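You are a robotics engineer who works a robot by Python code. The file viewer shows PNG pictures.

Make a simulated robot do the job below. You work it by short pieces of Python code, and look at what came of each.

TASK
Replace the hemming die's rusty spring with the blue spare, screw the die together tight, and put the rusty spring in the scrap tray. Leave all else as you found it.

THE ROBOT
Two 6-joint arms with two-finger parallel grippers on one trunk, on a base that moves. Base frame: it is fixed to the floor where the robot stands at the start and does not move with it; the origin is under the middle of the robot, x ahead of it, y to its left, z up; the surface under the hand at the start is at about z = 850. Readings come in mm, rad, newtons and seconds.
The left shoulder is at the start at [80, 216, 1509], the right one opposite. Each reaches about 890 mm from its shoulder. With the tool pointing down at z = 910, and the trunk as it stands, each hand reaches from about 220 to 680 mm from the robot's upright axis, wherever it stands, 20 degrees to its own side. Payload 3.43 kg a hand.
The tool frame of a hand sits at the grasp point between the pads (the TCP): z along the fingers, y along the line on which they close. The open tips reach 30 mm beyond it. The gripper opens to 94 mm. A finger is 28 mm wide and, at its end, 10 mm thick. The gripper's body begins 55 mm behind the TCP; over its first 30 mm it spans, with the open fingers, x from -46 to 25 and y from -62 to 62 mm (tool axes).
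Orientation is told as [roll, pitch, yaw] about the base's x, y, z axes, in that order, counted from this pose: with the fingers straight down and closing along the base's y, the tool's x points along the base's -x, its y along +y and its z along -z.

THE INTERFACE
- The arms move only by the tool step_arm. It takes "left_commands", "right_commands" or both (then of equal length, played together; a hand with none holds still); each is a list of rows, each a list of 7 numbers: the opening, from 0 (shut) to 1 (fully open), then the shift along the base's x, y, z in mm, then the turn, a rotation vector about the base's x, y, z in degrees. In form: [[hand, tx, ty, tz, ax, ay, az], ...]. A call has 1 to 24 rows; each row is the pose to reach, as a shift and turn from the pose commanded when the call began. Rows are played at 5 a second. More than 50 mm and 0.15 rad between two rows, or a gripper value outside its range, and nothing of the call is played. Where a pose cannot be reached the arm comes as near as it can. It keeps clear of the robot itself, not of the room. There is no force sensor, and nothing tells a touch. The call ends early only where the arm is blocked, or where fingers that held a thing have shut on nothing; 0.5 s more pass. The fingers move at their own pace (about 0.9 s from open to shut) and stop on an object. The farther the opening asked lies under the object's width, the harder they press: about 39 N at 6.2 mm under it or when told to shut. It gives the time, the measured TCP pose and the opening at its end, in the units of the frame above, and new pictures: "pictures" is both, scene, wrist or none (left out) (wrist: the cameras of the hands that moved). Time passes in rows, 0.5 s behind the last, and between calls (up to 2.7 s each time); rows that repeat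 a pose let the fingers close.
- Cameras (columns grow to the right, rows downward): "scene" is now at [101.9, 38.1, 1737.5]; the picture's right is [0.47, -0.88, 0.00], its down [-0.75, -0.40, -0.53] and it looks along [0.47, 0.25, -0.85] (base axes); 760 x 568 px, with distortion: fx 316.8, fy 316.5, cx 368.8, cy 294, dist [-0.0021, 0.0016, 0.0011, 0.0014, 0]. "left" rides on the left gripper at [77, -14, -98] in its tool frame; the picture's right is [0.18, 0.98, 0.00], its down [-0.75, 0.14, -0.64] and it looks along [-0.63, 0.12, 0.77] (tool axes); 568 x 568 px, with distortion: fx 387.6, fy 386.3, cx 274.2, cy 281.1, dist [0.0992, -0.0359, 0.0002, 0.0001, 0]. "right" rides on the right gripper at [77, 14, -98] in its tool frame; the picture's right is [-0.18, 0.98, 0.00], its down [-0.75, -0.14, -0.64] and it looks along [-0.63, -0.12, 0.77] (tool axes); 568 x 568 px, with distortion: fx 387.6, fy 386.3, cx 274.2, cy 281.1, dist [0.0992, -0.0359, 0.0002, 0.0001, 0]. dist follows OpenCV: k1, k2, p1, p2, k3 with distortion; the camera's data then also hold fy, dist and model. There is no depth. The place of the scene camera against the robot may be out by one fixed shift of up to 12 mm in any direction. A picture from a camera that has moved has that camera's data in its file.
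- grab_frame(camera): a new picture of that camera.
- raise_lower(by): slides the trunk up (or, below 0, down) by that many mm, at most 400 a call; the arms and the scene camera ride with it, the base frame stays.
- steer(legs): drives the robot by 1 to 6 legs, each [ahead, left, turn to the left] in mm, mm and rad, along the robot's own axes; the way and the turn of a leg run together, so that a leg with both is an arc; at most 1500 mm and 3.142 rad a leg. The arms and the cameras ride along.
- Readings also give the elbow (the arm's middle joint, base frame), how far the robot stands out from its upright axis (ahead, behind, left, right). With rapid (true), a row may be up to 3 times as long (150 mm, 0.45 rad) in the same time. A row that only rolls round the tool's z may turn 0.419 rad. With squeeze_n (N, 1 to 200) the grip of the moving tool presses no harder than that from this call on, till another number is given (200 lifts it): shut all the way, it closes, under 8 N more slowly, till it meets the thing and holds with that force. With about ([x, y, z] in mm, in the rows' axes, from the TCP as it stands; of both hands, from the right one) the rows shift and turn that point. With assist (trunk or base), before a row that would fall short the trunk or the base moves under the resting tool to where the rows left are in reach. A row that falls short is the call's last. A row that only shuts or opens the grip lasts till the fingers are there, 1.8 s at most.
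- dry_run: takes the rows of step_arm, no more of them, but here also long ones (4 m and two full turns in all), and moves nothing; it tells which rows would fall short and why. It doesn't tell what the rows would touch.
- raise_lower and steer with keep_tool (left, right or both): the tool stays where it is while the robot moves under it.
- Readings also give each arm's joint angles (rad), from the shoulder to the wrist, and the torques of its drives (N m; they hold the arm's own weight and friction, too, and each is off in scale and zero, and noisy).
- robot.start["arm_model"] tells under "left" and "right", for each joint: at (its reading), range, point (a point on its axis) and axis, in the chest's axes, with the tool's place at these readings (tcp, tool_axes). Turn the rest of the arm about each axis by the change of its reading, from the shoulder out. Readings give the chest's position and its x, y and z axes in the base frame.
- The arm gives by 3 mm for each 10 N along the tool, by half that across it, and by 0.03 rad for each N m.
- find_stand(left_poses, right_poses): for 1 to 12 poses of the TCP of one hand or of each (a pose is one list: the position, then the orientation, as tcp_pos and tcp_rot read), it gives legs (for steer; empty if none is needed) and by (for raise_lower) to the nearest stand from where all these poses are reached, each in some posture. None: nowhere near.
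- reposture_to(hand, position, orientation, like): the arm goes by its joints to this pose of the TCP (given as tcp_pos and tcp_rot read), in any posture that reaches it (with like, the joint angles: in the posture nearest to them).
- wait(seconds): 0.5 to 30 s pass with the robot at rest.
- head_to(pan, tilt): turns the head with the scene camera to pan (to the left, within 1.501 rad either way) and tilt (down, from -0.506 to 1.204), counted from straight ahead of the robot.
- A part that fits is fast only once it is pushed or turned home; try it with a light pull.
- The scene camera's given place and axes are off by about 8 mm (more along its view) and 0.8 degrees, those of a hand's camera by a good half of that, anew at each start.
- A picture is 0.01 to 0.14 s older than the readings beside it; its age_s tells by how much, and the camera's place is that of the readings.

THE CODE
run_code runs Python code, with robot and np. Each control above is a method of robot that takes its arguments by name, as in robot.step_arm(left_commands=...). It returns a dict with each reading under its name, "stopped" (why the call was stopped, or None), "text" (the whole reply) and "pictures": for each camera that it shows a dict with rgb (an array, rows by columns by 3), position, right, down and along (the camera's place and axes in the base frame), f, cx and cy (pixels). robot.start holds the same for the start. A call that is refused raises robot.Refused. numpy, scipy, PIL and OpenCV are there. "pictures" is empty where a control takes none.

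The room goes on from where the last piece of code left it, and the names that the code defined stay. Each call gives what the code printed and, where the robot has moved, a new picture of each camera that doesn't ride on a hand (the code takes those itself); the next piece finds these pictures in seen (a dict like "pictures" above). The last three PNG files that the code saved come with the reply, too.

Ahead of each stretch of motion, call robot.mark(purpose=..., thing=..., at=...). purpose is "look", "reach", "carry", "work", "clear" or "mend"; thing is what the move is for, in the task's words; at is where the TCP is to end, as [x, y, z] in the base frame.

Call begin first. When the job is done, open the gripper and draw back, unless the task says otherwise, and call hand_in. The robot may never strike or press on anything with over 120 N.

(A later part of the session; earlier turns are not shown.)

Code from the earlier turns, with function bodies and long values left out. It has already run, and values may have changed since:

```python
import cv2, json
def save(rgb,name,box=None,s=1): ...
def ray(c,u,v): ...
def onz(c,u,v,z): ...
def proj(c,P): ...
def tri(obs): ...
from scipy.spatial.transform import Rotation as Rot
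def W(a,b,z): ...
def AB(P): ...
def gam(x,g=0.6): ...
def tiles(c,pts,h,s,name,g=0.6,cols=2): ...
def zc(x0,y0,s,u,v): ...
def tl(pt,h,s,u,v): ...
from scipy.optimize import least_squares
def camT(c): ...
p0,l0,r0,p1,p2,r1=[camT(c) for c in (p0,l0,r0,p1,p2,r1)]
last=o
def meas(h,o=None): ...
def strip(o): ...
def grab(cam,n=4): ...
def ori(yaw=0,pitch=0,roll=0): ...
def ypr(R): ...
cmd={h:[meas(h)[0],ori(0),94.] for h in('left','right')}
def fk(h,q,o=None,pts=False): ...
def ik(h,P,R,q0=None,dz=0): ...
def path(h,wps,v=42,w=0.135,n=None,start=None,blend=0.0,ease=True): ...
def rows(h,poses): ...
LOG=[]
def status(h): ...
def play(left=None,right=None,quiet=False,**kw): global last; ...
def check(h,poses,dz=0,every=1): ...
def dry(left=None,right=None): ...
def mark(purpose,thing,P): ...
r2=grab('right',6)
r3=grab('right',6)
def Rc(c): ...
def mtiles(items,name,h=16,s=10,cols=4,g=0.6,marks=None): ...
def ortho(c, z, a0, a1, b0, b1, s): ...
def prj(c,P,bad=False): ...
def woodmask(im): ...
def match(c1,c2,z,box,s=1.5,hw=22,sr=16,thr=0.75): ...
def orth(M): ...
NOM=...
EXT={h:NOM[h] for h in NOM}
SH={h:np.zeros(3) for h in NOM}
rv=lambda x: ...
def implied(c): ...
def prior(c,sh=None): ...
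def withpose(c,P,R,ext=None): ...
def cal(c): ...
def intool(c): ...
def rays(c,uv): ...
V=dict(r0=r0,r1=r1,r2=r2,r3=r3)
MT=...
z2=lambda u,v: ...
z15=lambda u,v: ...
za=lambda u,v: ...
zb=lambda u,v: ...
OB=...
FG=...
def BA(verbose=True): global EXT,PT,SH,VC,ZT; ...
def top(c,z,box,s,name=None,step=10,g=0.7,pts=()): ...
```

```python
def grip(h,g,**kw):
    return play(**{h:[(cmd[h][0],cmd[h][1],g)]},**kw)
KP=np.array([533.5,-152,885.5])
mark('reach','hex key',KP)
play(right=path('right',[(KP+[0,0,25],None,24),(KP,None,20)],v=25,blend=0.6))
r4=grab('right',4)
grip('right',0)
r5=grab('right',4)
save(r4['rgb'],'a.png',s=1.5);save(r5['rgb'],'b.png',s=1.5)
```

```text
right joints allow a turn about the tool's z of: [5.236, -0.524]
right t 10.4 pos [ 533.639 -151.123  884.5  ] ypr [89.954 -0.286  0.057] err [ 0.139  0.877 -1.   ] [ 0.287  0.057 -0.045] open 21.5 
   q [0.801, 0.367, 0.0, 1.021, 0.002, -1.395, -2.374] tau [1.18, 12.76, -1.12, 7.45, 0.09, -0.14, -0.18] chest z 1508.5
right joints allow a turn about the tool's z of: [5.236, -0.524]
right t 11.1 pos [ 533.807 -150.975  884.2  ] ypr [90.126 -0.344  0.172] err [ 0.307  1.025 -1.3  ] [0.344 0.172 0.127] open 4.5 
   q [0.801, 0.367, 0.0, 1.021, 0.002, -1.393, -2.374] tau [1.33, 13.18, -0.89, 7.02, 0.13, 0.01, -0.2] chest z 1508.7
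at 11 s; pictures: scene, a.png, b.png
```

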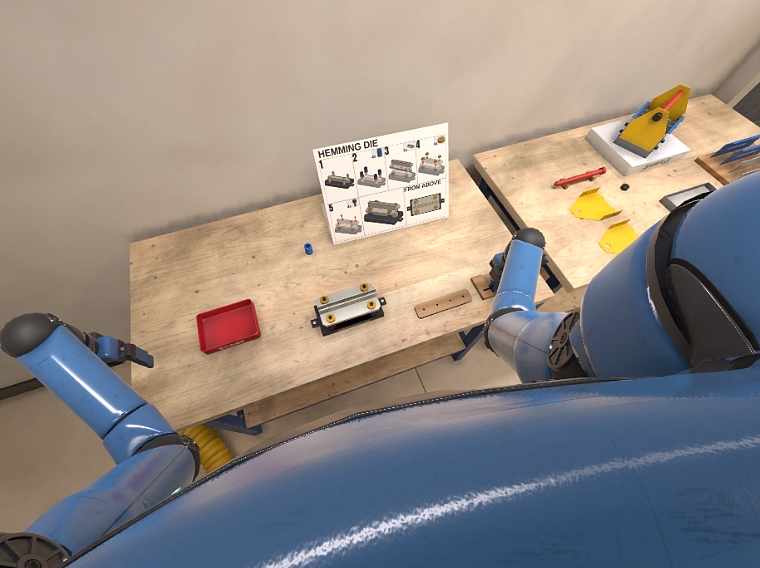

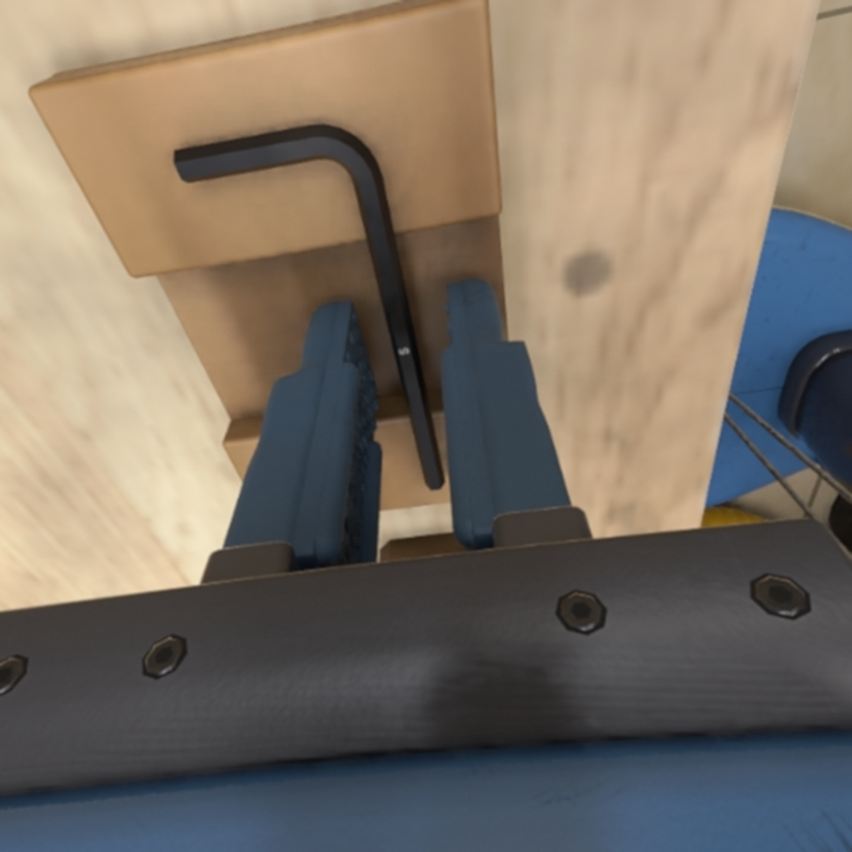

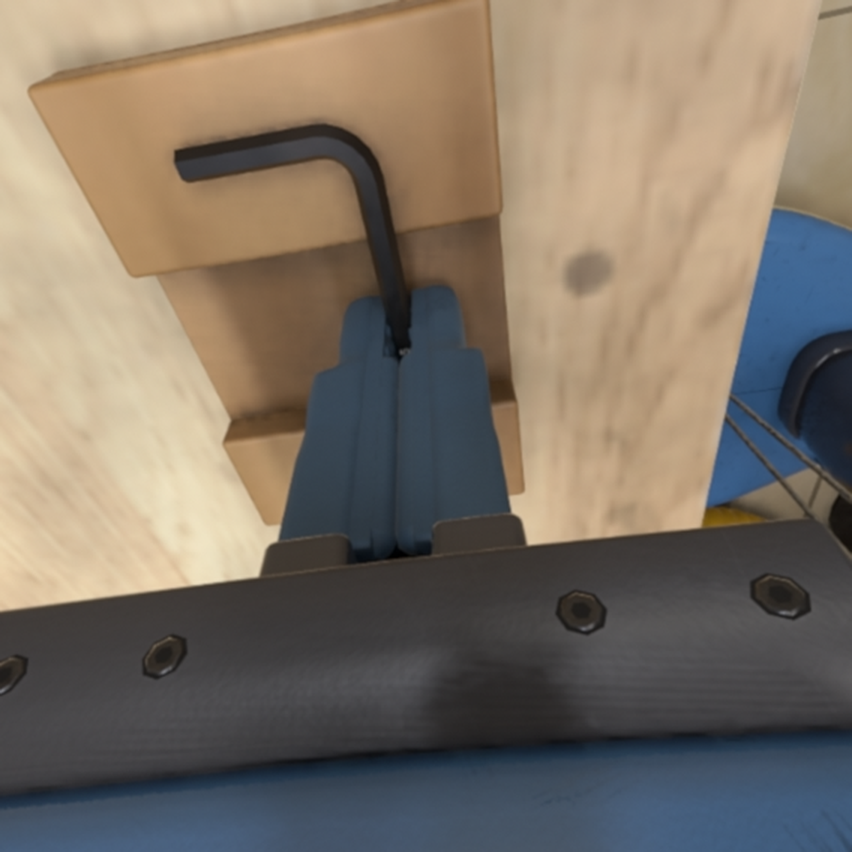

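```python
V['r4']=r4
OB['five']={'r3':z2(502.5,248),'r4':z15(404,351)};OB['ktip']['r4']=z15(435,488);OB['restc']={'r3':z2(240,165),'r4':z15(135,277)};OB['restd']={'r3':z2(592,97),'r4':z15(500,214)};OB['reste']={'r3':za(55,130),'r4':z15(223,445)}
OB.pop('rest');OB.pop('rest2')
def addm(a,b,box,**kw):
    m=match(cal(V[a]),cal(V[b]),ZT,box,**kw);print(a,b,len(m),np.median([x[2:] for x in m],0) if m else'')
    m=m[::max(1,len(m)//25)]
    if m: MT.append((a,b,np.array([x[0] for x in m]),np.array([x[1] for x in m])))
addm('r3','r4',(450,760,-260,150));addm('r0','r4',(450,760,-260,150))
BA()
ct=intool(r5)
for z in (20,22): print([onz(ct,*z15(*uv),z) for uv in [(179,166),(300,145),(372,200),(392,285),(404,351)]])
KR=np.array([49.5,0,21.5]);KL=np.array([10,0,20.])
HC=np.array([520,440,1010.])
for rl in (45,55):
    RR=ori(0,0,rl);RL=ori(0,0,rl-90)
    print(ik('right',HC-RR@KR,RR,[0,0.2,0,1.6,-.5,-1.5,0]),ik('left',HC-RL@KL,RL,[-.3,0.2,0,1.6,.5,-1.5,0]))
```

```text
r3 r4 9 [ 0.746 -0.349]
r0 r4 0 
rms 0.7038924172607424 
L [0. 0. 0. 0. 0. 0. 0. 0. 0.] 
R [-0.531  0.289  4.099 -0.174 -0.149 -0.115  1.275  0.682 -0.747] 
sd [3.    3.    3.    0.4   0.4   0.4   3.    3.    3.    0.263 0.259 1.035 0.08  0.078 0.09  0.353 0.382 0.333 1.106 0.125 0.999] 
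zt,w,tip [847.561  13.444  29.334] finger res [-1.4 -0.7  0.2  1.5  0.2 -1.  -0.9 -1.9  0.3  0.2  1.1  2.   0.6  1.4 -0.3 -3.   1.2  0.1  1.9  0.3 -2.6  0.7]
r0 [-0.098  0.322  0.12   0.096 -0.026 -0.032] vs read [-0.247  1.218  0.52 ] vs cam [ 0.051 -0.574 -0.279]
r1 [-0.693  0.188 -0.575  0.008  0.002 -0.042] vs read [-0.162  0.475 -0.676] vs cam [-1.224 -0.098 -0.475]
r2 [ 0.261 -0.564  0.427  0.03   0.012 -0.034] vs read [ 0.357 -0.804  0.484] vs cam [ 0.166 -0.324  0.37 ]
r3 [ 0.414 -0.29   0.12  -0.062 -0.001  0.006] vs read [ 0.509 -0.431 -0.212] vs cam [ 0.319 -0.148  0.453]
r4 [ 0.032  0.289 -0.07   0.019 -0.034 -0.016] vs read [-0.518 -0.261 -0.063] vs cam [ 0.582  0.84  -0.078]
NR [579.68  242.116 926.66 ] [0.1, 0.1]
NL [579.723 361.824 927.059] [0.2, 0.2]
FR [639.357 241.892 926.731] [0.1, 0.1]
h1 [538.675 -42.905 857.902] [0.0, 0.0]
h2 [538.763   0.501 858.152] [0.2, 0.2]
ktip [ 533.627 -108.211  864.814] [0.2, 0.3, 0.2]
rib [602.046 217.766 936.447] [0.0, 0.0]
base [561.949 208.727 868.665] [1.0, 0.8]
baseL [563.17  396.407 868.591] [0.1, 0.1]
plate [564.891 225.567 913.139] [0.2, 0.2]
plate2 [573.248 217.195 913.85 ] [1.1, 0.8]
ribfoot [601.444 217.509 914.273] [0.1, 0.1]
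ribL [603.102 386.085 936.827] [0.6, 0.6]
five [ 533.304 -156.198  866.571] [0.1, 0.0]
restc [ 586.807 -181.093  860.761] [0.6, 0.4]
restd [ 508.717 -179.761  857.96 ] [0.3, 0.2]
reste [ 587.126 -132.617  862.105] [0.1, 0.0]
[array([ 50.125, -33.239,  20.   ]), array([ 49.865, -10.491,  20.   ]), array([38.258,  0.032, 20.   ]), array([20.313,  0.199, 20.   ]), array([ 3.515, -0.456, 20.   ])]
[array([ 49.662, -34.073,  22.   ]), array([ 49.398, -10.926,  22.   ]), array([37.587, -0.218, 22.   ]), array([19.327, -0.049, 22.   ]), array([ 2.234, -0.715, 22.   ])]
(array([-0.256,  0.056,  0.   ,  1.696,  0.754, -1.522,  0.31 ]), 0.0, 0.485) (array([-0.051, -0.084,  0.   ,  1.848,  0.789, -1.671,  0.172]), 0.0, 0.336)
(array([-0.19 ,  0.039,  0.   ,  1.622,  0.942, -1.468,  0.184]), 0.0, 0.539) (array([-0.142, -0.068,  0.   ,  1.911,  0.611, -1.713,  0.272]), 0.0, 0.294)
at 11 s; pictures: none, as the robot has not moved
```

```python
HC=np.array([535,425,1010.]);RR=ori(0,0,45);RL=ori(0,0,-45)
PR=HC-RR@KR;PL=HC-RL@KL;PLpre=PL-RL[:,2]*45
pr_=path('right',[(KP+[0,0,50],None,0),(KP+[5,70,105],ori(80,0,5),0),(PR,RR,0)],blend=0.8)
pl_=path('left',[(PLpre,RL,26)],n=len(pr_))
check('right',pr_,every=4);check('left',pl_,every=4);print(len(pr_))
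mark('carry','hex key',PR)
k=10
l1=grab('left',4)
play(left=pl_[:k],right=pr_[:k]);l2=grab('left',4);r6=grab('right',4)
play(left=pl_[k:],right=pr_[k:]);l3=grab('left',4);r7=grab('right',4)
save(np.hstack([l2['rgb'],r6['rgb']]),'a.png');save(l3['rgb'],'b.png',s=2);save(r7['rgb'],'c.png',s=2)
```

```text
[ 533.5   -152.     907.305] [90.  0.  0.] [ 0.798  0.345  0.     1.127  0.    -1.472 -2.369] 0.0 0.535
[542.33  -41.057 993.389] [73.574 -2.159  7.887] [ 0.588  0.224  0.     1.565 -0.005 -1.932 -1.875] 0.0 0.076
[546.013  -1.681 996.168] [67.289 -3.915 10.88 ] [ 0.523  0.206  0.     1.592  0.047 -1.994 -1.688] 0.0 0.013
[549.696  37.695 998.946] [60.906 -5.331 14.055] [ 0.459  0.19   0.     1.612  0.115 -2.042 -1.493] 0.0 -0.035
[ 553.379   77.071 1001.725] [54.439 -6.384 17.376] [ 0.395  0.176  0.     1.629  0.195 -2.071 -1.291] 0.0 -0.064
[ 557.062  116.447 1004.503] [47.911 -7.056 20.8  ] [ 0.332  0.162  0.     1.643  0.285 -2.081 -1.085] 0.0 -0.074
[ 560.745  155.823 1007.282] [41.348 -7.336 24.283] [ 0.267  0.148  0.     1.654  0.377 -2.071 -0.879] 0.0 -0.063
[ 564.428  195.199 1010.06 ] [34.778 -7.219 27.776] [ 0.202  0.134  0.     1.663  0.468 -2.038 -0.677] 0.0 -0.031
[ 571.794  273.95  1015.617] [21.738 -5.808 34.598] [ 0.063  0.109  0.     1.674  0.622 -1.914 -0.297] 0.0 0.093
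[ 584.5    409.797 1025.203] [-0.  0. 45.] [-0.209  0.087  0.     1.659  0.764 -1.55   0.272] 0.0 0.457
[ 582.428  831.876 1020.85 ] [ 0.     0.    -1.547] [ 0.532  0.244  0.     1.631  0.025 -1.888 -0.524] 0.0 0.119
[ 572.738  738.435 1029.94 ] [  0.      0.    -12.797] [ 0.429  0.156  0.     1.762  0.224 -2.003 -0.344] 0.0 0.005
[ 570.315  715.075 1032.213] [  0.      0.    -15.609] [ 0.401  0.135  0.     1.788  0.278 -2.016 -0.292] 0.0 -0.009
[ 567.893  691.715 1034.486] [  0.      0.    -18.422] [ 0.371  0.115  0.     1.811  0.334 -2.024 -0.238] 0.0 -0.017
[ 565.47   668.355 1036.758] [  0.      0.    -21.234] [ 0.339  0.096  0.     1.832  0.39  -2.025 -0.184] 0.0 -0.017
[ 563.048  644.995 1039.031] [  0.      0.    -24.047] [ 0.306  0.076  0.     1.85   0.446 -2.019 -0.129] 0.0 -0.012
[ 560.625  621.635 1041.304] [  0.      0.    -26.859] [ 0.271  0.058  0.     1.865  0.501 -2.006 -0.075] 0.0 0.001
[ 553.358  551.554 1048.121] [  0.      0.    -35.297] [ 0.155  0.008  0.     1.895  0.656 -1.929  0.074] 0.0 0.078
[ 545.     470.962 1055.962] [  0.   0. -45.] [ 0.001 -0.034  0.     1.895  0.807 -1.776  0.207] 0.0 0.232
17
left hand out of reach, approached as far as the arm can: row 7 (row 7: joint 5 at its end (1 is at the shoulder); short by 23.0 mm and 0.052 rad)
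right hand out of reach, approached as far as the arm can: row 7 (row 7: joint 5 at its end (1 is at the shoulder); short by 20.0 mm and 0.07 rad)
left joints allow a turn about the tool's z of: [2.618, -3.142]
right joints allow a turn about the tool's z of: [4.538, -1.396]
left t 13.1 pos [ 569.462  716.581 1031.4  ] ypr [  0.115  -0.401 -15.413] err [ 8.837 94.946 -9.904] [11.447 -0.388  0.154] open 66.2 
   q [0.401, 0.126, 0.0, 1.798, 0.276, -2.009, -0.293] tau [2.45, 9.86, -0.37, 5.98, 0.31, 0.06, -0.15] chest z 1508.7
right t 13.1 pos [550.449  18.211 993.9  ] ypr [63.942 -4.756 12.147] err [ -10.295 -137.611  -13.382] [-9.42  -8.081 21.228] open 4.5 
   q [0.492, 0.199, 0.0, 1.593, 0.082, -2.009, -1.59] tau [1.31, 10.01, -0.52, 7.22, 0.16, -0.3, -0.2] chest z 1508.7
right hand out of reach, approached as far as the arm can: row 1 (row 1: joint 5 at its end (1 is at the shoulder); short by 30.0 mm and 0.087 rad)
left joints allow a turn about the tool's z of: [2.618, -3.142]
right joints allow a turn about the tool's z of: [4.538, -1.396]
left t 14.5 pos [ 569.536  692.302 1032.4  ] ypr [  0.057  -0.516 -18.105] err [ 24.536 221.34  -23.562] [26.895 -0.493  0.177] open 48.9 
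   q [0.368, 0.106, 0.0, 1.815, 0.328, -2.011, -0.239] tau [2.19, 9.93, -0.49, 5.45, 0.36, -0.11, -0.14] chest z 1508.7
right t 14.5 pos [551.822  27.154 993.1  ] ypr [62.281 -5.329 12.72 ] err [ -32.678 -382.643  -32.103] [-26.104 -22.119  59.02 ] open 4.5 
   q [0.476, 0.195, 0.0, 1.592, 0.101, -2.011, -1.543] tau [1.36, 9.95, -1.15, 7.37, 0.23, -0.45, -0.19] chest z 1508.7
at 15 s; pictures: scene, a.png, b.png, c.png
```

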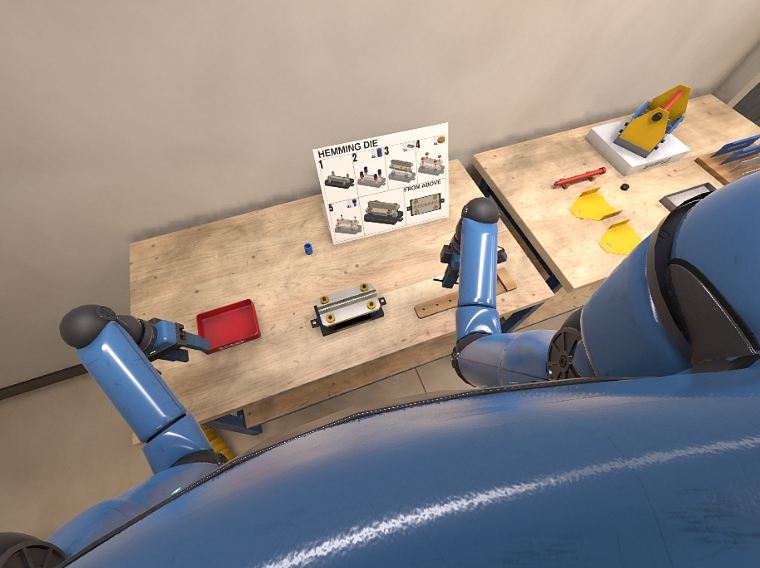

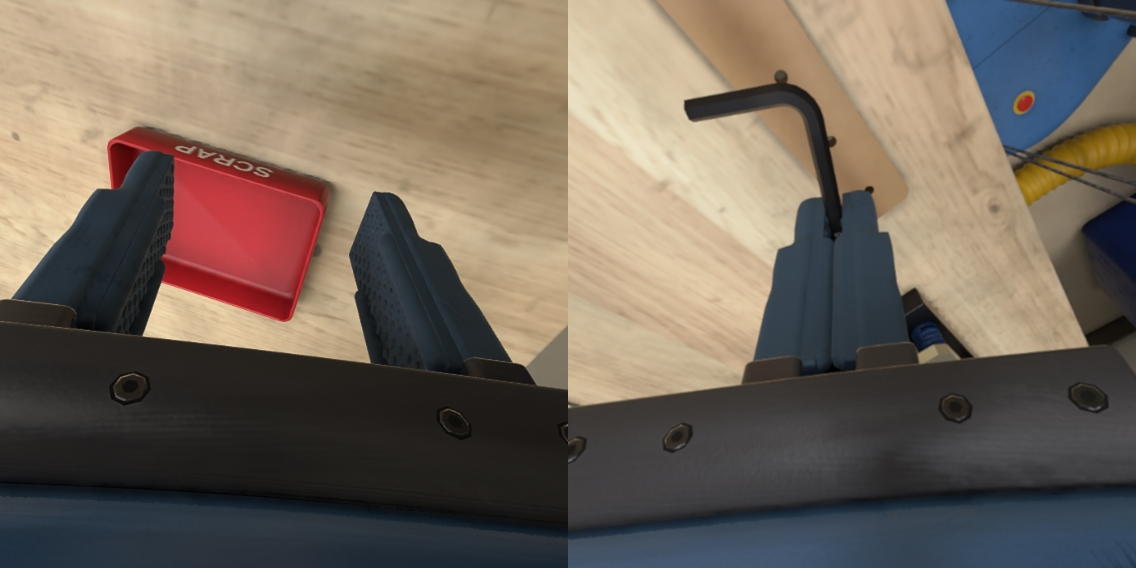

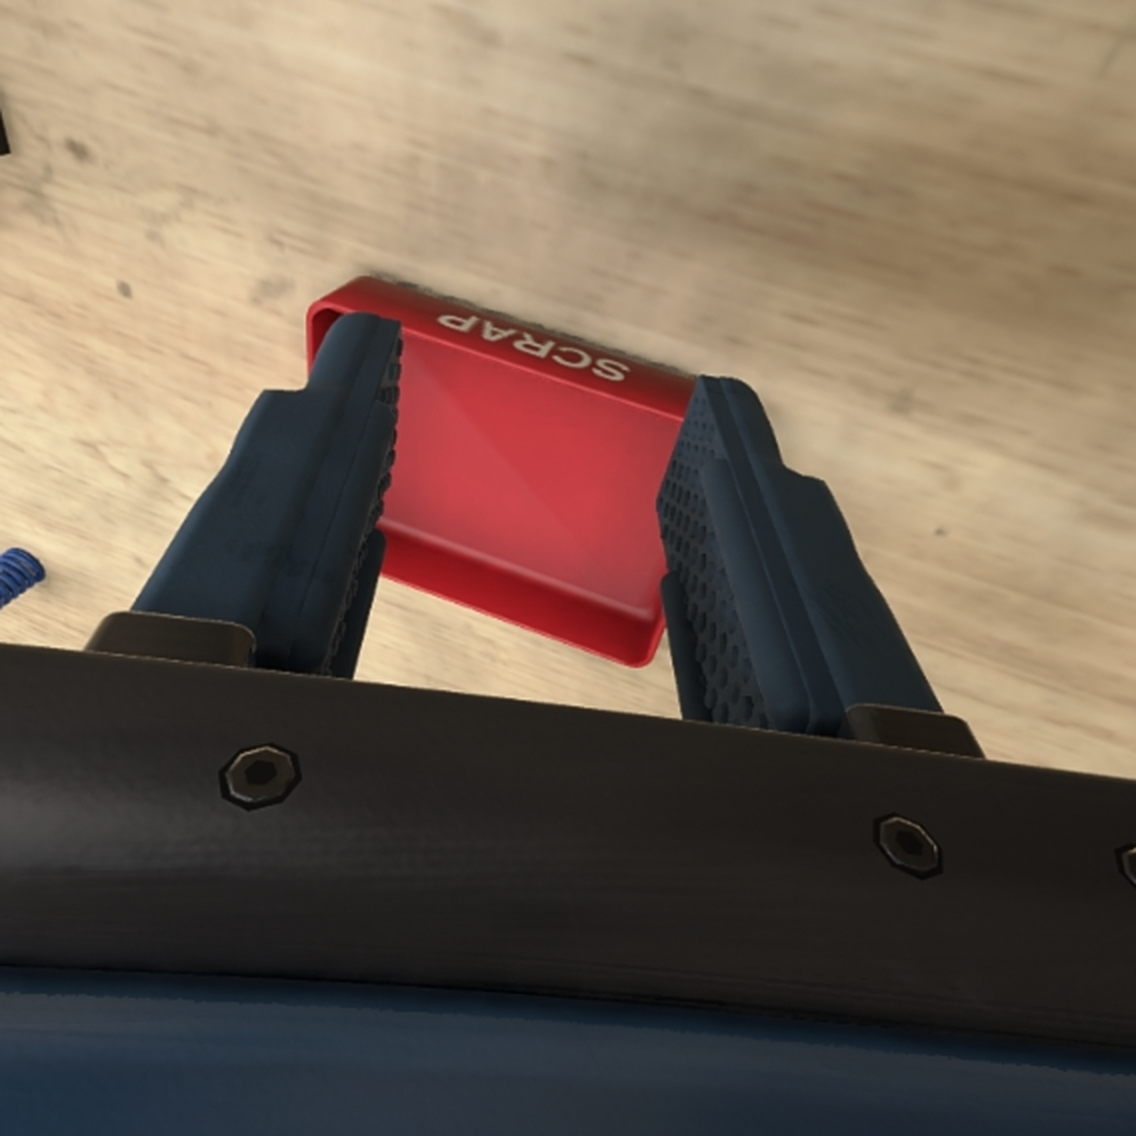

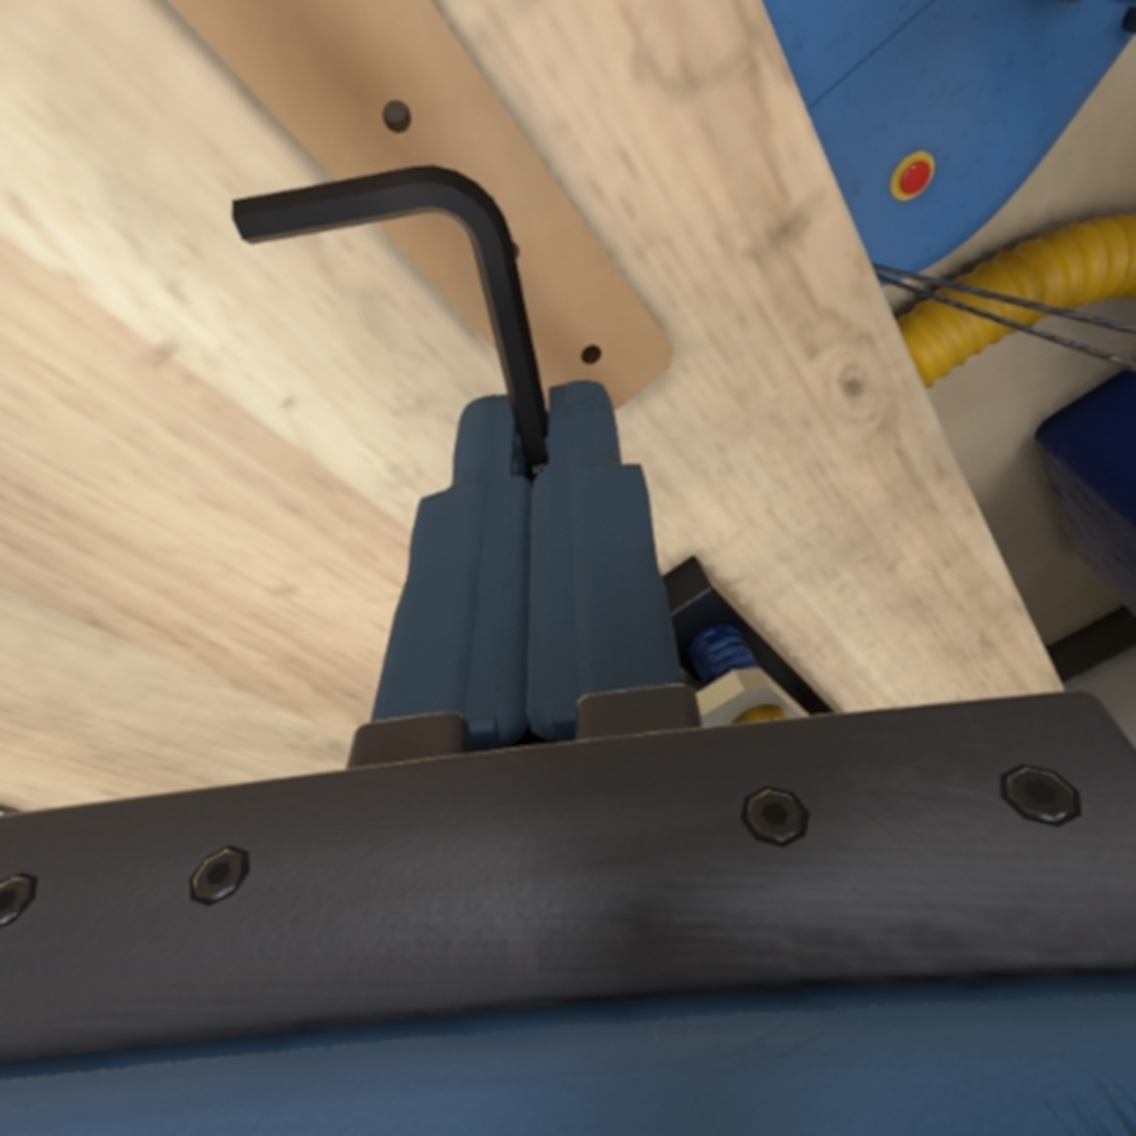

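```python
def sync(h,g=None):
    P,R=meas(h);cmd[h]=[P,R,cmd[h][2] if g is None else g]
sync('left',48.9);sync('right',0)
def feasible(h,poses,mar=0.01,q=None):
    for P,R,g in poses:
        q,e,m=ik(h,P,R,q)
        if e>0.5 or m<mar: print('INFEASIBLE',h,P,ypr(R),q,e,m);return False
    return True
def play(left=None,right=None,quiet=False,**kw):
    global last
    H={h:list(x) for h,x in(('left',left),('right',right)) if x}
    n=max(map(len,H.values()))
    for h in H:
        assert feasible(h,H[h]); H[h]+=[H[h][-1]]*(n-len(H[h]))
    for i in range(0,n,24):
        o=robot.step_arm(**{h+'_commands':rows(h,H[h][i:i+24]) for h in H},**kw); last=o
        for h in H: cmd[h]=list(H[h][i:i+24][-1])
        LOG.append((strip(o),{h:tuple(cmd[h]) for h in cmd}))
        extra=[l for l in o['text'].split('\n') if l.split(':')[0] not in robot.start and 'joints allow' not in l]
        if extra: print('\n'.join(extra))
        if o['stopped'] or 'out of reach' in o['text'] or 'short' in o['text']:
            print('STOPPED',o['stopped'])
            for h in H: status(h);sync(h)
            raise RuntimeError('stopped')
    if not quiet:
        for h in H: status(h)
    return o
HC=np.array([550,425,1005.]);RR=ori(0,0,45);RL=ori(0,0,-45)
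PR=HC-RR@KR;PL=HC-RL@KL;PLpre=PL-RL[:,2]*45
pr_=path('right',[((590,190,1000),ori(35,-3,25),0),(PR,RR,0)],blend=1.5)
pl_=path('left',[(PLpre,RL,26)],n=len(pr_))
check('right',pr_,every=1);check('left',pl_,every=1);dry(pl_,pr_)
```

```text
[556.693  47.931 993.98 ] [58.777 -5.361 14.331] [ 0.434  0.194  0.     1.591  0.131 -2.022 -1.429] 0.0 -0.014
[565.549  85.707 995.581] [52.411 -5.169 17.253] [ 0.36   0.195  0.     1.586  0.19  -2.039 -1.224] 0.0 -0.032
[574.405 123.483 997.182] [46.067 -4.657 20.134] [ 0.288  0.199  0.     1.576  0.257 -2.042 -1.02 ] 0.0 -0.035
[582.17  161.389 999.079] [39.762 -3.831 22.939] [ 0.218  0.204  0.     1.564  0.327 -2.032 -0.817] 0.0 -0.025
[ 587.925  199.535 1001.521] [33.52  -3.125 25.855] [ 0.152  0.204  0.     1.559  0.404 -2.008 -0.622] 0.0 -0.001
[ 591.763  237.911 1004.483] [27.318 -3.406 29.455] [ 0.096  0.194  0.     1.562  0.497 -1.96  -0.444] 0.0 0.047
[ 593.739  276.508 1007.951] [21.11  -3.297 33.065] [ 0.037  0.178  0.     1.573  0.581 -1.895 -0.273] 0.0 0.112
[ 595.409  315.143 1011.503] [14.922 -2.799 36.64 ] [-0.026  0.161  0.     1.584  0.652 -1.811 -0.111] 0.0 0.196
[ 597.079  353.777 1015.054] [ 8.781 -1.921 40.14 ] [-0.093  0.145  0.     1.591  0.709 -1.71   0.041] 0.0 0.297
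[ 598.749  392.412 1018.605] [ 2.707 -0.675 43.524] [-0.167  0.132  0.     1.594  0.752 -1.594  0.186] 0.0 0.413
[ 599.5    409.797 1020.203] [-0.  0. 45.] [-0.202  0.127  0.     1.594  0.766 -1.537  0.249] 0.0 0.47
[ 569.011  680.128 1033.421] [  0.06   -0.487 -19.585] [ 0.353  0.105  0.     1.816  0.358 -2.009 -0.215] 0.0 -0.002
[ 568.058  657.994 1035.277] [  0.064  -0.435 -22.274] [ 0.321  0.091  0.     1.829  0.411 -2.006 -0.163] 0.0 0.001
[ 567.104  635.86  1037.133] [  0.066  -0.382 -24.964] [ 0.288  0.077  0.     1.839  0.463 -1.997 -0.112] 0.0 0.01
[ 566.151  613.726 1038.989] [  0.065  -0.33  -27.653] [ 0.254  0.063  0.     1.847  0.514 -1.983 -0.062] 0.0 0.025
[ 565.197  591.592 1040.846] [  0.061  -0.278 -30.343] [ 0.218  0.051  0.     1.853  0.564 -1.962 -0.014] 0.0 0.045
[ 564.243  569.458 1042.702] [  0.055  -0.226 -33.032] [ 0.182  0.04   0.     1.856  0.613 -1.936  0.031] 0.0 0.071
[ 563.29   547.324 1044.558] [  0.047  -0.174 -35.721] [ 0.143  0.03   0.     1.856  0.659 -1.905  0.074] 0.0 0.102
[ 562.336  525.19  1046.414] [  0.036  -0.123 -38.411] [ 0.104  0.021  0.     1.854  0.704 -1.869  0.113] 0.0 0.138
[ 561.383  503.056 1048.27 ] [  0.023  -0.072 -41.1  ] [ 0.063  0.013  0.     1.849  0.746 -1.829  0.148] 0.0 0.179
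[ 560.429  480.922 1050.127] [  0.008  -0.022 -43.79 ] [ 0.021  0.007  0.     1.841  0.787 -1.784  0.18 ] 0.0 0.224
[ 560.     470.962 1050.962] [  0.   0. -45.] [ 0.001  0.005  0.     1.836  0.804 -1.762  0.193] 0.0 0.245
right hand would fall short: row 1, 2, 3, 4, 5, 6, 7 (row 1: joint 5 at its end (1 is at the shoulder); short by 11.0 mm and 0.035 rad; another posture of the arm reaches the last pose; with assist the robot looks for a place from which the rows are in reach)
at 15 s; pictures: scene
```

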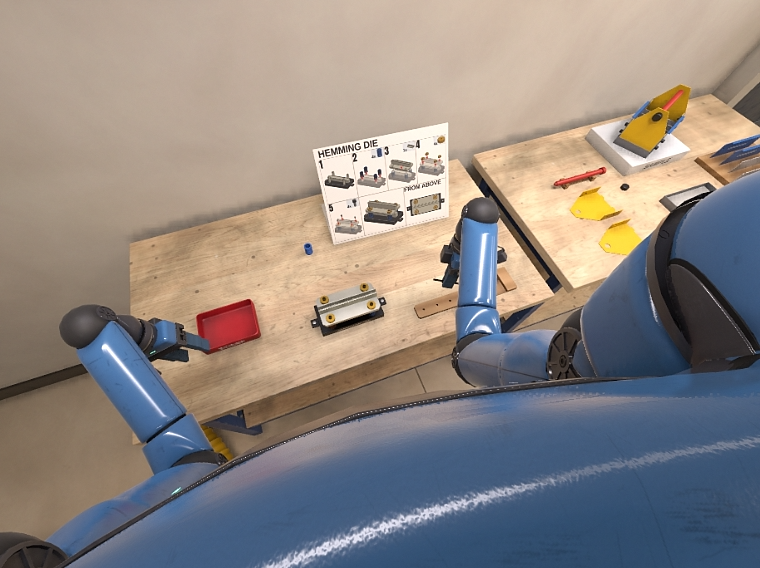

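```python
def jpath(h,P,R,g=None,n=None,start=None,q0=None,qh=None,v=42,w=0.135):
    S_=start or cmd[h]; qa=ik(h,S_[0],S_[1],q0)[0]; qb,e,m=ik(h,P,R,qa if qh is None else qh); assert e<0.5 and m>0,(qb,e,m)
    g=S_[2] if g is None else g
    wps=[(*[x if i==0 else orth(x) for i,x in enumerate(fk(h,qa+(qb-qa)*t))],S_[2]+(g-S_[2])*t) for t in np.linspace(0,1,13)[1:-1]]+[(P,R,g)]
    return path(h,wps,n=n,start=start,v=v,w=w)
pr_=jpath('right',PR,RR,0);pl_=jpath('left',PLpre,RL,26,n=len(pr_))
check('right',pr_,every=1);check('left',pl_,every=3);dry(pl_,pr_)
```

```text
[562.766  45.025 991.572] [59.308 -6.276 12.194] [ 0.44   0.192  0.     1.591  0.139 -1.982 -1.443] 0.0 0.025
[580.852  78.579 989.504] [53.787 -8.237 11.871] [ 0.374  0.185  0.     1.591  0.203 -1.936 -1.27 ] 0.0 0.071
[595.89  113.666 988.592] [ 48.041 -10.362  12.603] [ 0.308  0.179  0.     1.591  0.266 -1.89  -1.098] 0.0 0.117
[607.511 150.04  988.911] [ 42.02  -12.33   14.504] [ 0.244  0.172  0.     1.592  0.329 -1.846 -0.927] 0.0 0.161
[615.845 187.272 990.363] [ 35.728 -13.809  17.478] [ 0.18   0.166  0.     1.592  0.392 -1.802 -0.758] 0.0 0.205
[620.952 225.019 992.893] [ 29.225 -14.505  21.369] [ 0.116  0.159  0.     1.593  0.455 -1.758 -0.589] 0.0 0.249
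[622.831 262.611 996.429] [ 22.712 -14.169  25.908] [ 0.053  0.153  0.     1.593  0.517 -1.715 -0.422] 0.0 0.292
[ 621.654  298.889 1000.798] [ 16.532 -12.692  30.673] [-0.008  0.147  0.     1.593  0.577 -1.672 -0.261] 0.0 0.335
[ 617.789  333.334 1005.834] [ 10.918 -10.115  35.316] [-0.067  0.141  0.     1.593  0.634 -1.632 -0.106] 0.0 0.375
[ 611.617  365.85  1011.413] [ 5.976 -6.552 39.612] [-0.123  0.135  0.     1.594  0.689 -1.593  0.043] 0.0 0.414
[ 603.491  396.407 1017.425] [ 1.736 -2.152 43.425] [-0.177  0.13   0.     1.594  0.742 -1.555  0.186] 0.0 0.452
[ 599.5    409.797 1020.203] [ 0.  0. 45.] [-0.202  0.127  0.     1.594  0.766 -1.537  0.249] 0.0 0.47
[ 571.927  681.275 1032.111] [ -0.038  -0.985 -19.238] [ 0.352  0.108  0.     1.809  0.353 -1.997 -0.221] 0.0 0.01
[ 580.071  620.331 1032.604] [ -0.247  -2.798 -25.872] [ 0.252  0.079  0.     1.817  0.481 -1.93  -0.104] 0.0 0.077
[ 578.809  559.012 1037.068] [ -0.093  -3.017 -33.242] [ 0.152  0.049  0.     1.825  0.61  -1.863  0.014] 0.0 0.144
[ 568.209  499.034 1045.524] [  0.056  -1.426 -41.104] [ 0.051  0.019  0.     1.833  0.741 -1.796  0.134] 0.0 0.211
[ 560.     470.962 1050.962] [  0.   0. -45.] [ 0.001  0.005  0.     1.836  0.804 -1.762  0.193] 0.0 0.245
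every row is in reach
at 15 s; pictures: scene
```

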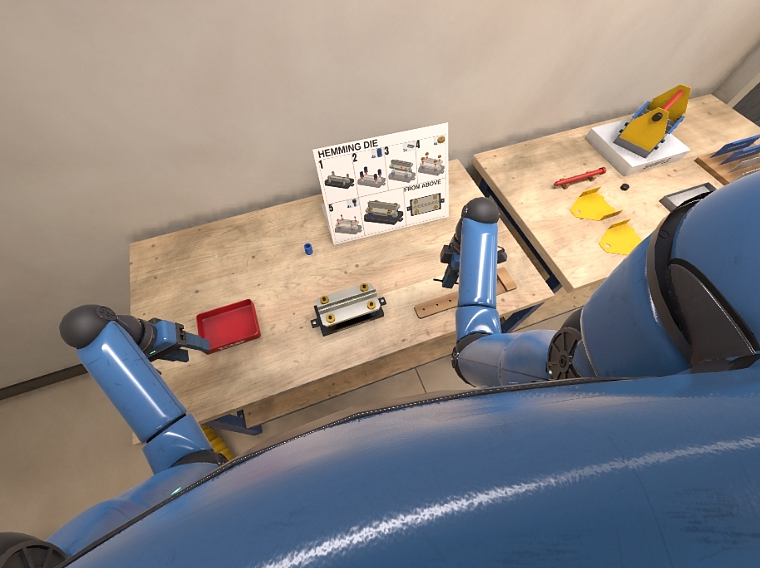

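```python
pr_=[(P+[0,0,12*np.sin(np.pi*(i+1)/len(pr_))**2],R,g) for i,(P,R,g) in enumerate(pr_)]
print([round((P+R@[49.5,-34,22])[2]) for P,R,g in pr_])
mark('carry','hex key',PR)
play(left=pl_[1:2]*0+pl_,right=pr_) if feasible('left',pl_,mar=0.01) else play(left=jpath('left',PLpre,RL,26,n=9),right=pr_)
l4=grab('left',6);r8=grab('right',6)
save(l4['rgb'],'b.png',s=2);save(r8['rgb'],'c.png',s=2)
```

```text
[958, 957, 957, 958, 959, 961, 962, 964, 966, 970, 977, 981]
left t 17.5 pos [ 557.396  471.36  1051.5  ] ypr [  0.115   0.286 -45.149] err [-2.604  0.398  0.538] [-0.149  0.286  0.115] open 26.2 
   q [0.0, -0.005, 0.0, 1.852, 0.806, -1.766, 0.202] tau [2.42, 8.52, -0.47, 5.76, 0.9, 0.23, -0.14] chest z 1508.7
right t 17.5 pos [ 600.217  407.962 1020.   ] ypr [ 0.229  0.286 44.977] err [ 0.717 -1.835 -0.203] [-0.023  0.286  0.229] open 4.5 
   q [-0.195, 0.127, 0.0, 1.595, 0.77, -1.548, 0.244] tau [1.41, 9.56, -1.02, 7.64, 0.93, 0.21, -0.23] chest z 1508.7
at 18 s; pictures: scene, b.png, c.png
```

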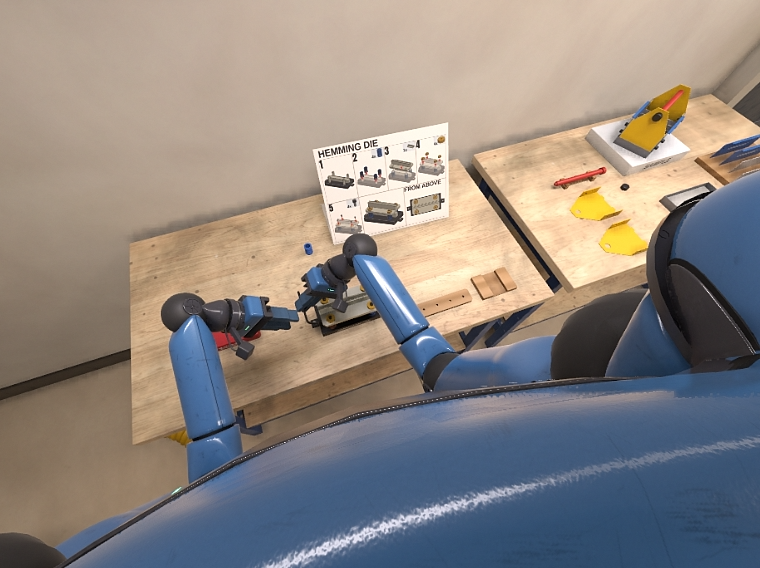

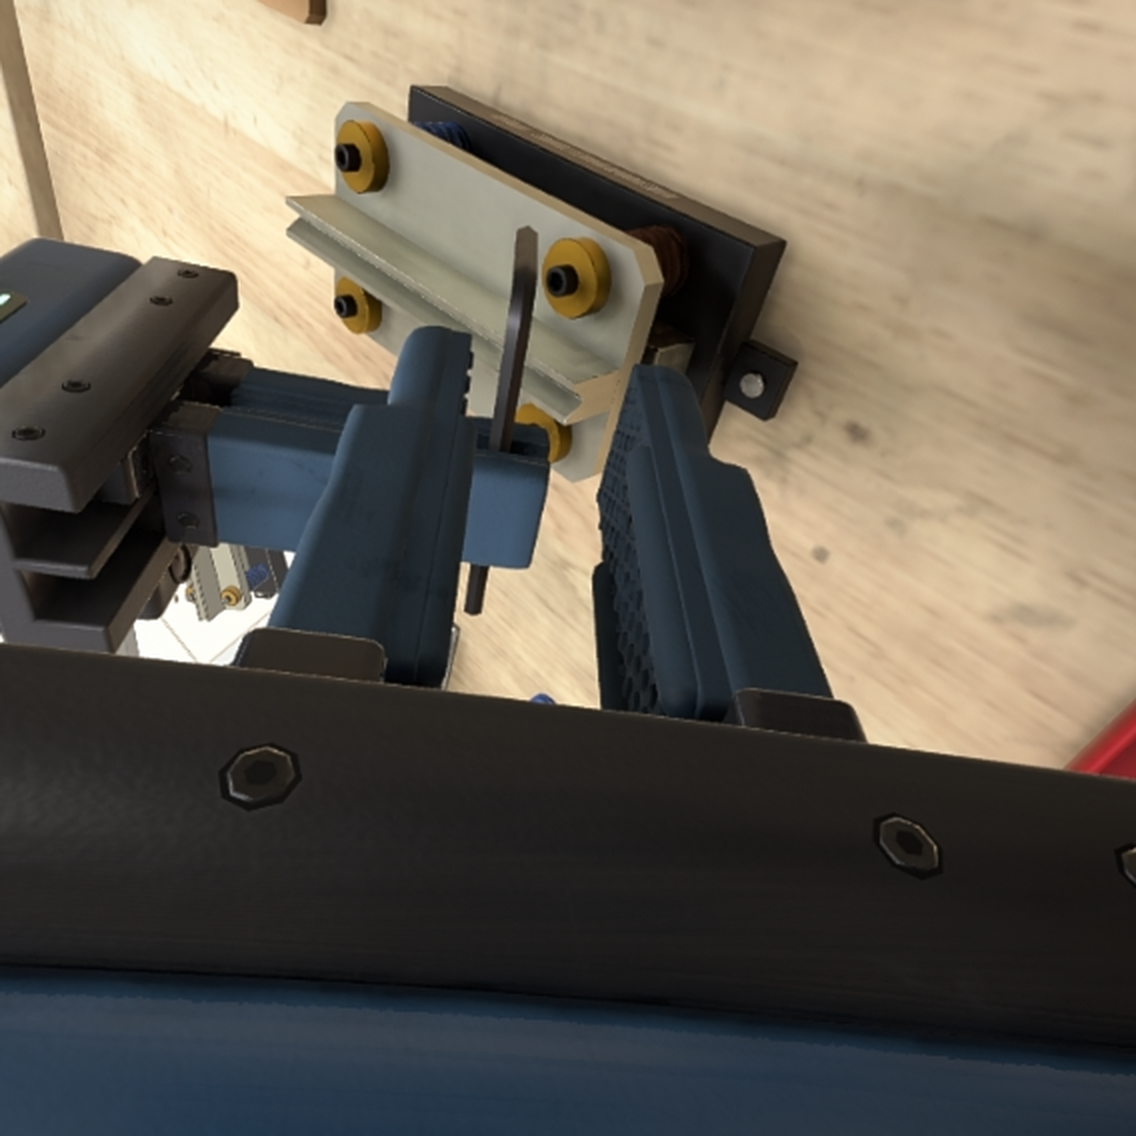

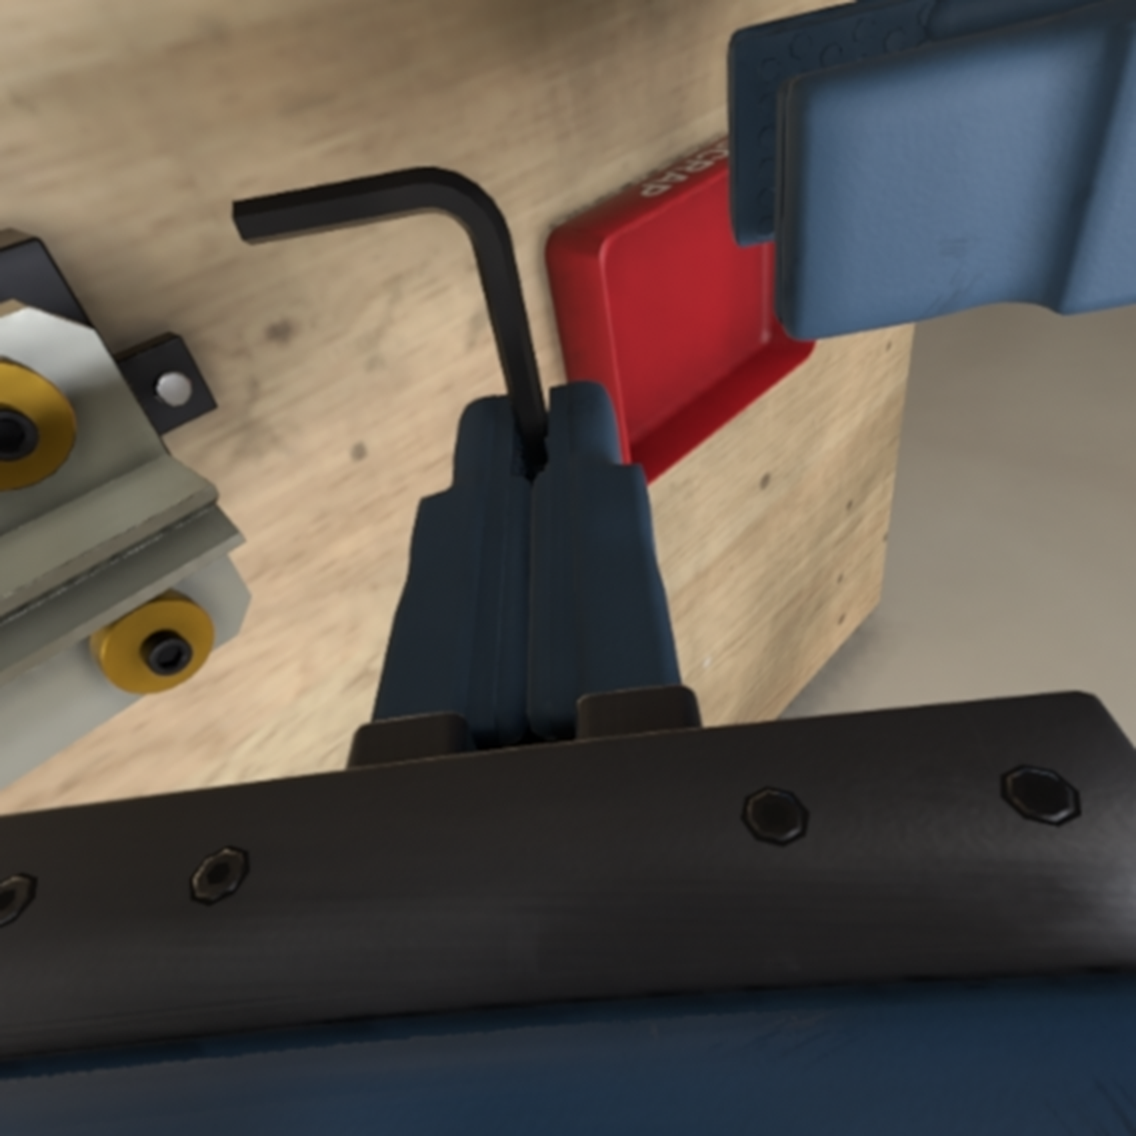

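```python
V.update(l1=l1,l2=l2,l3=l3,l4=l4,r7=r7,r8=r8)
it=[(l4,*z2(341,157)),(l4,*z2(556,280)),(l4,*z2(341,306)),(l4,*z2(411,87)),(l4,*z2(755,246)),(l4,*z2(287,198)),(l4,*z2(577,396)),(r8,*z2(172,654)),(r8,*z2(40,237)),(r7,*z2(397,116)),(r7,*z2(591,354)),(r8,*z2(218,492))]
mtiles(it,'a.png',h=14,s=10)
fl=[(94,1,-1,l0,z15(192,221)),(94,-1,-1,l0,z15(199,327)),(94,1,1,l0,z15(617,298)),(94,-1,1,l0,z15(577,390)),
    (66.2,1,-1,l2,(174,156)),(66.2,1,1,l2,(373,192)),(66.2,-1,1,l2,(349,254)),
    (48.9,1,-1,l3,z2(400,322)),(48.9,1,1,l3,z2(700,376)),(48.9,-1,1,l3,z2(656,508)),(26.2,1,-1,l4,z2(470,335)),(26.2,1,1,l4,z2(636,365))]
mtiles([(c,*uv) for *_,c,uv in fl],'b.png',h=14,s=10)
save(l1['rgb'],'c.png')
```

```text
at 18 s; pictures: a.png, b.png, c.png
```

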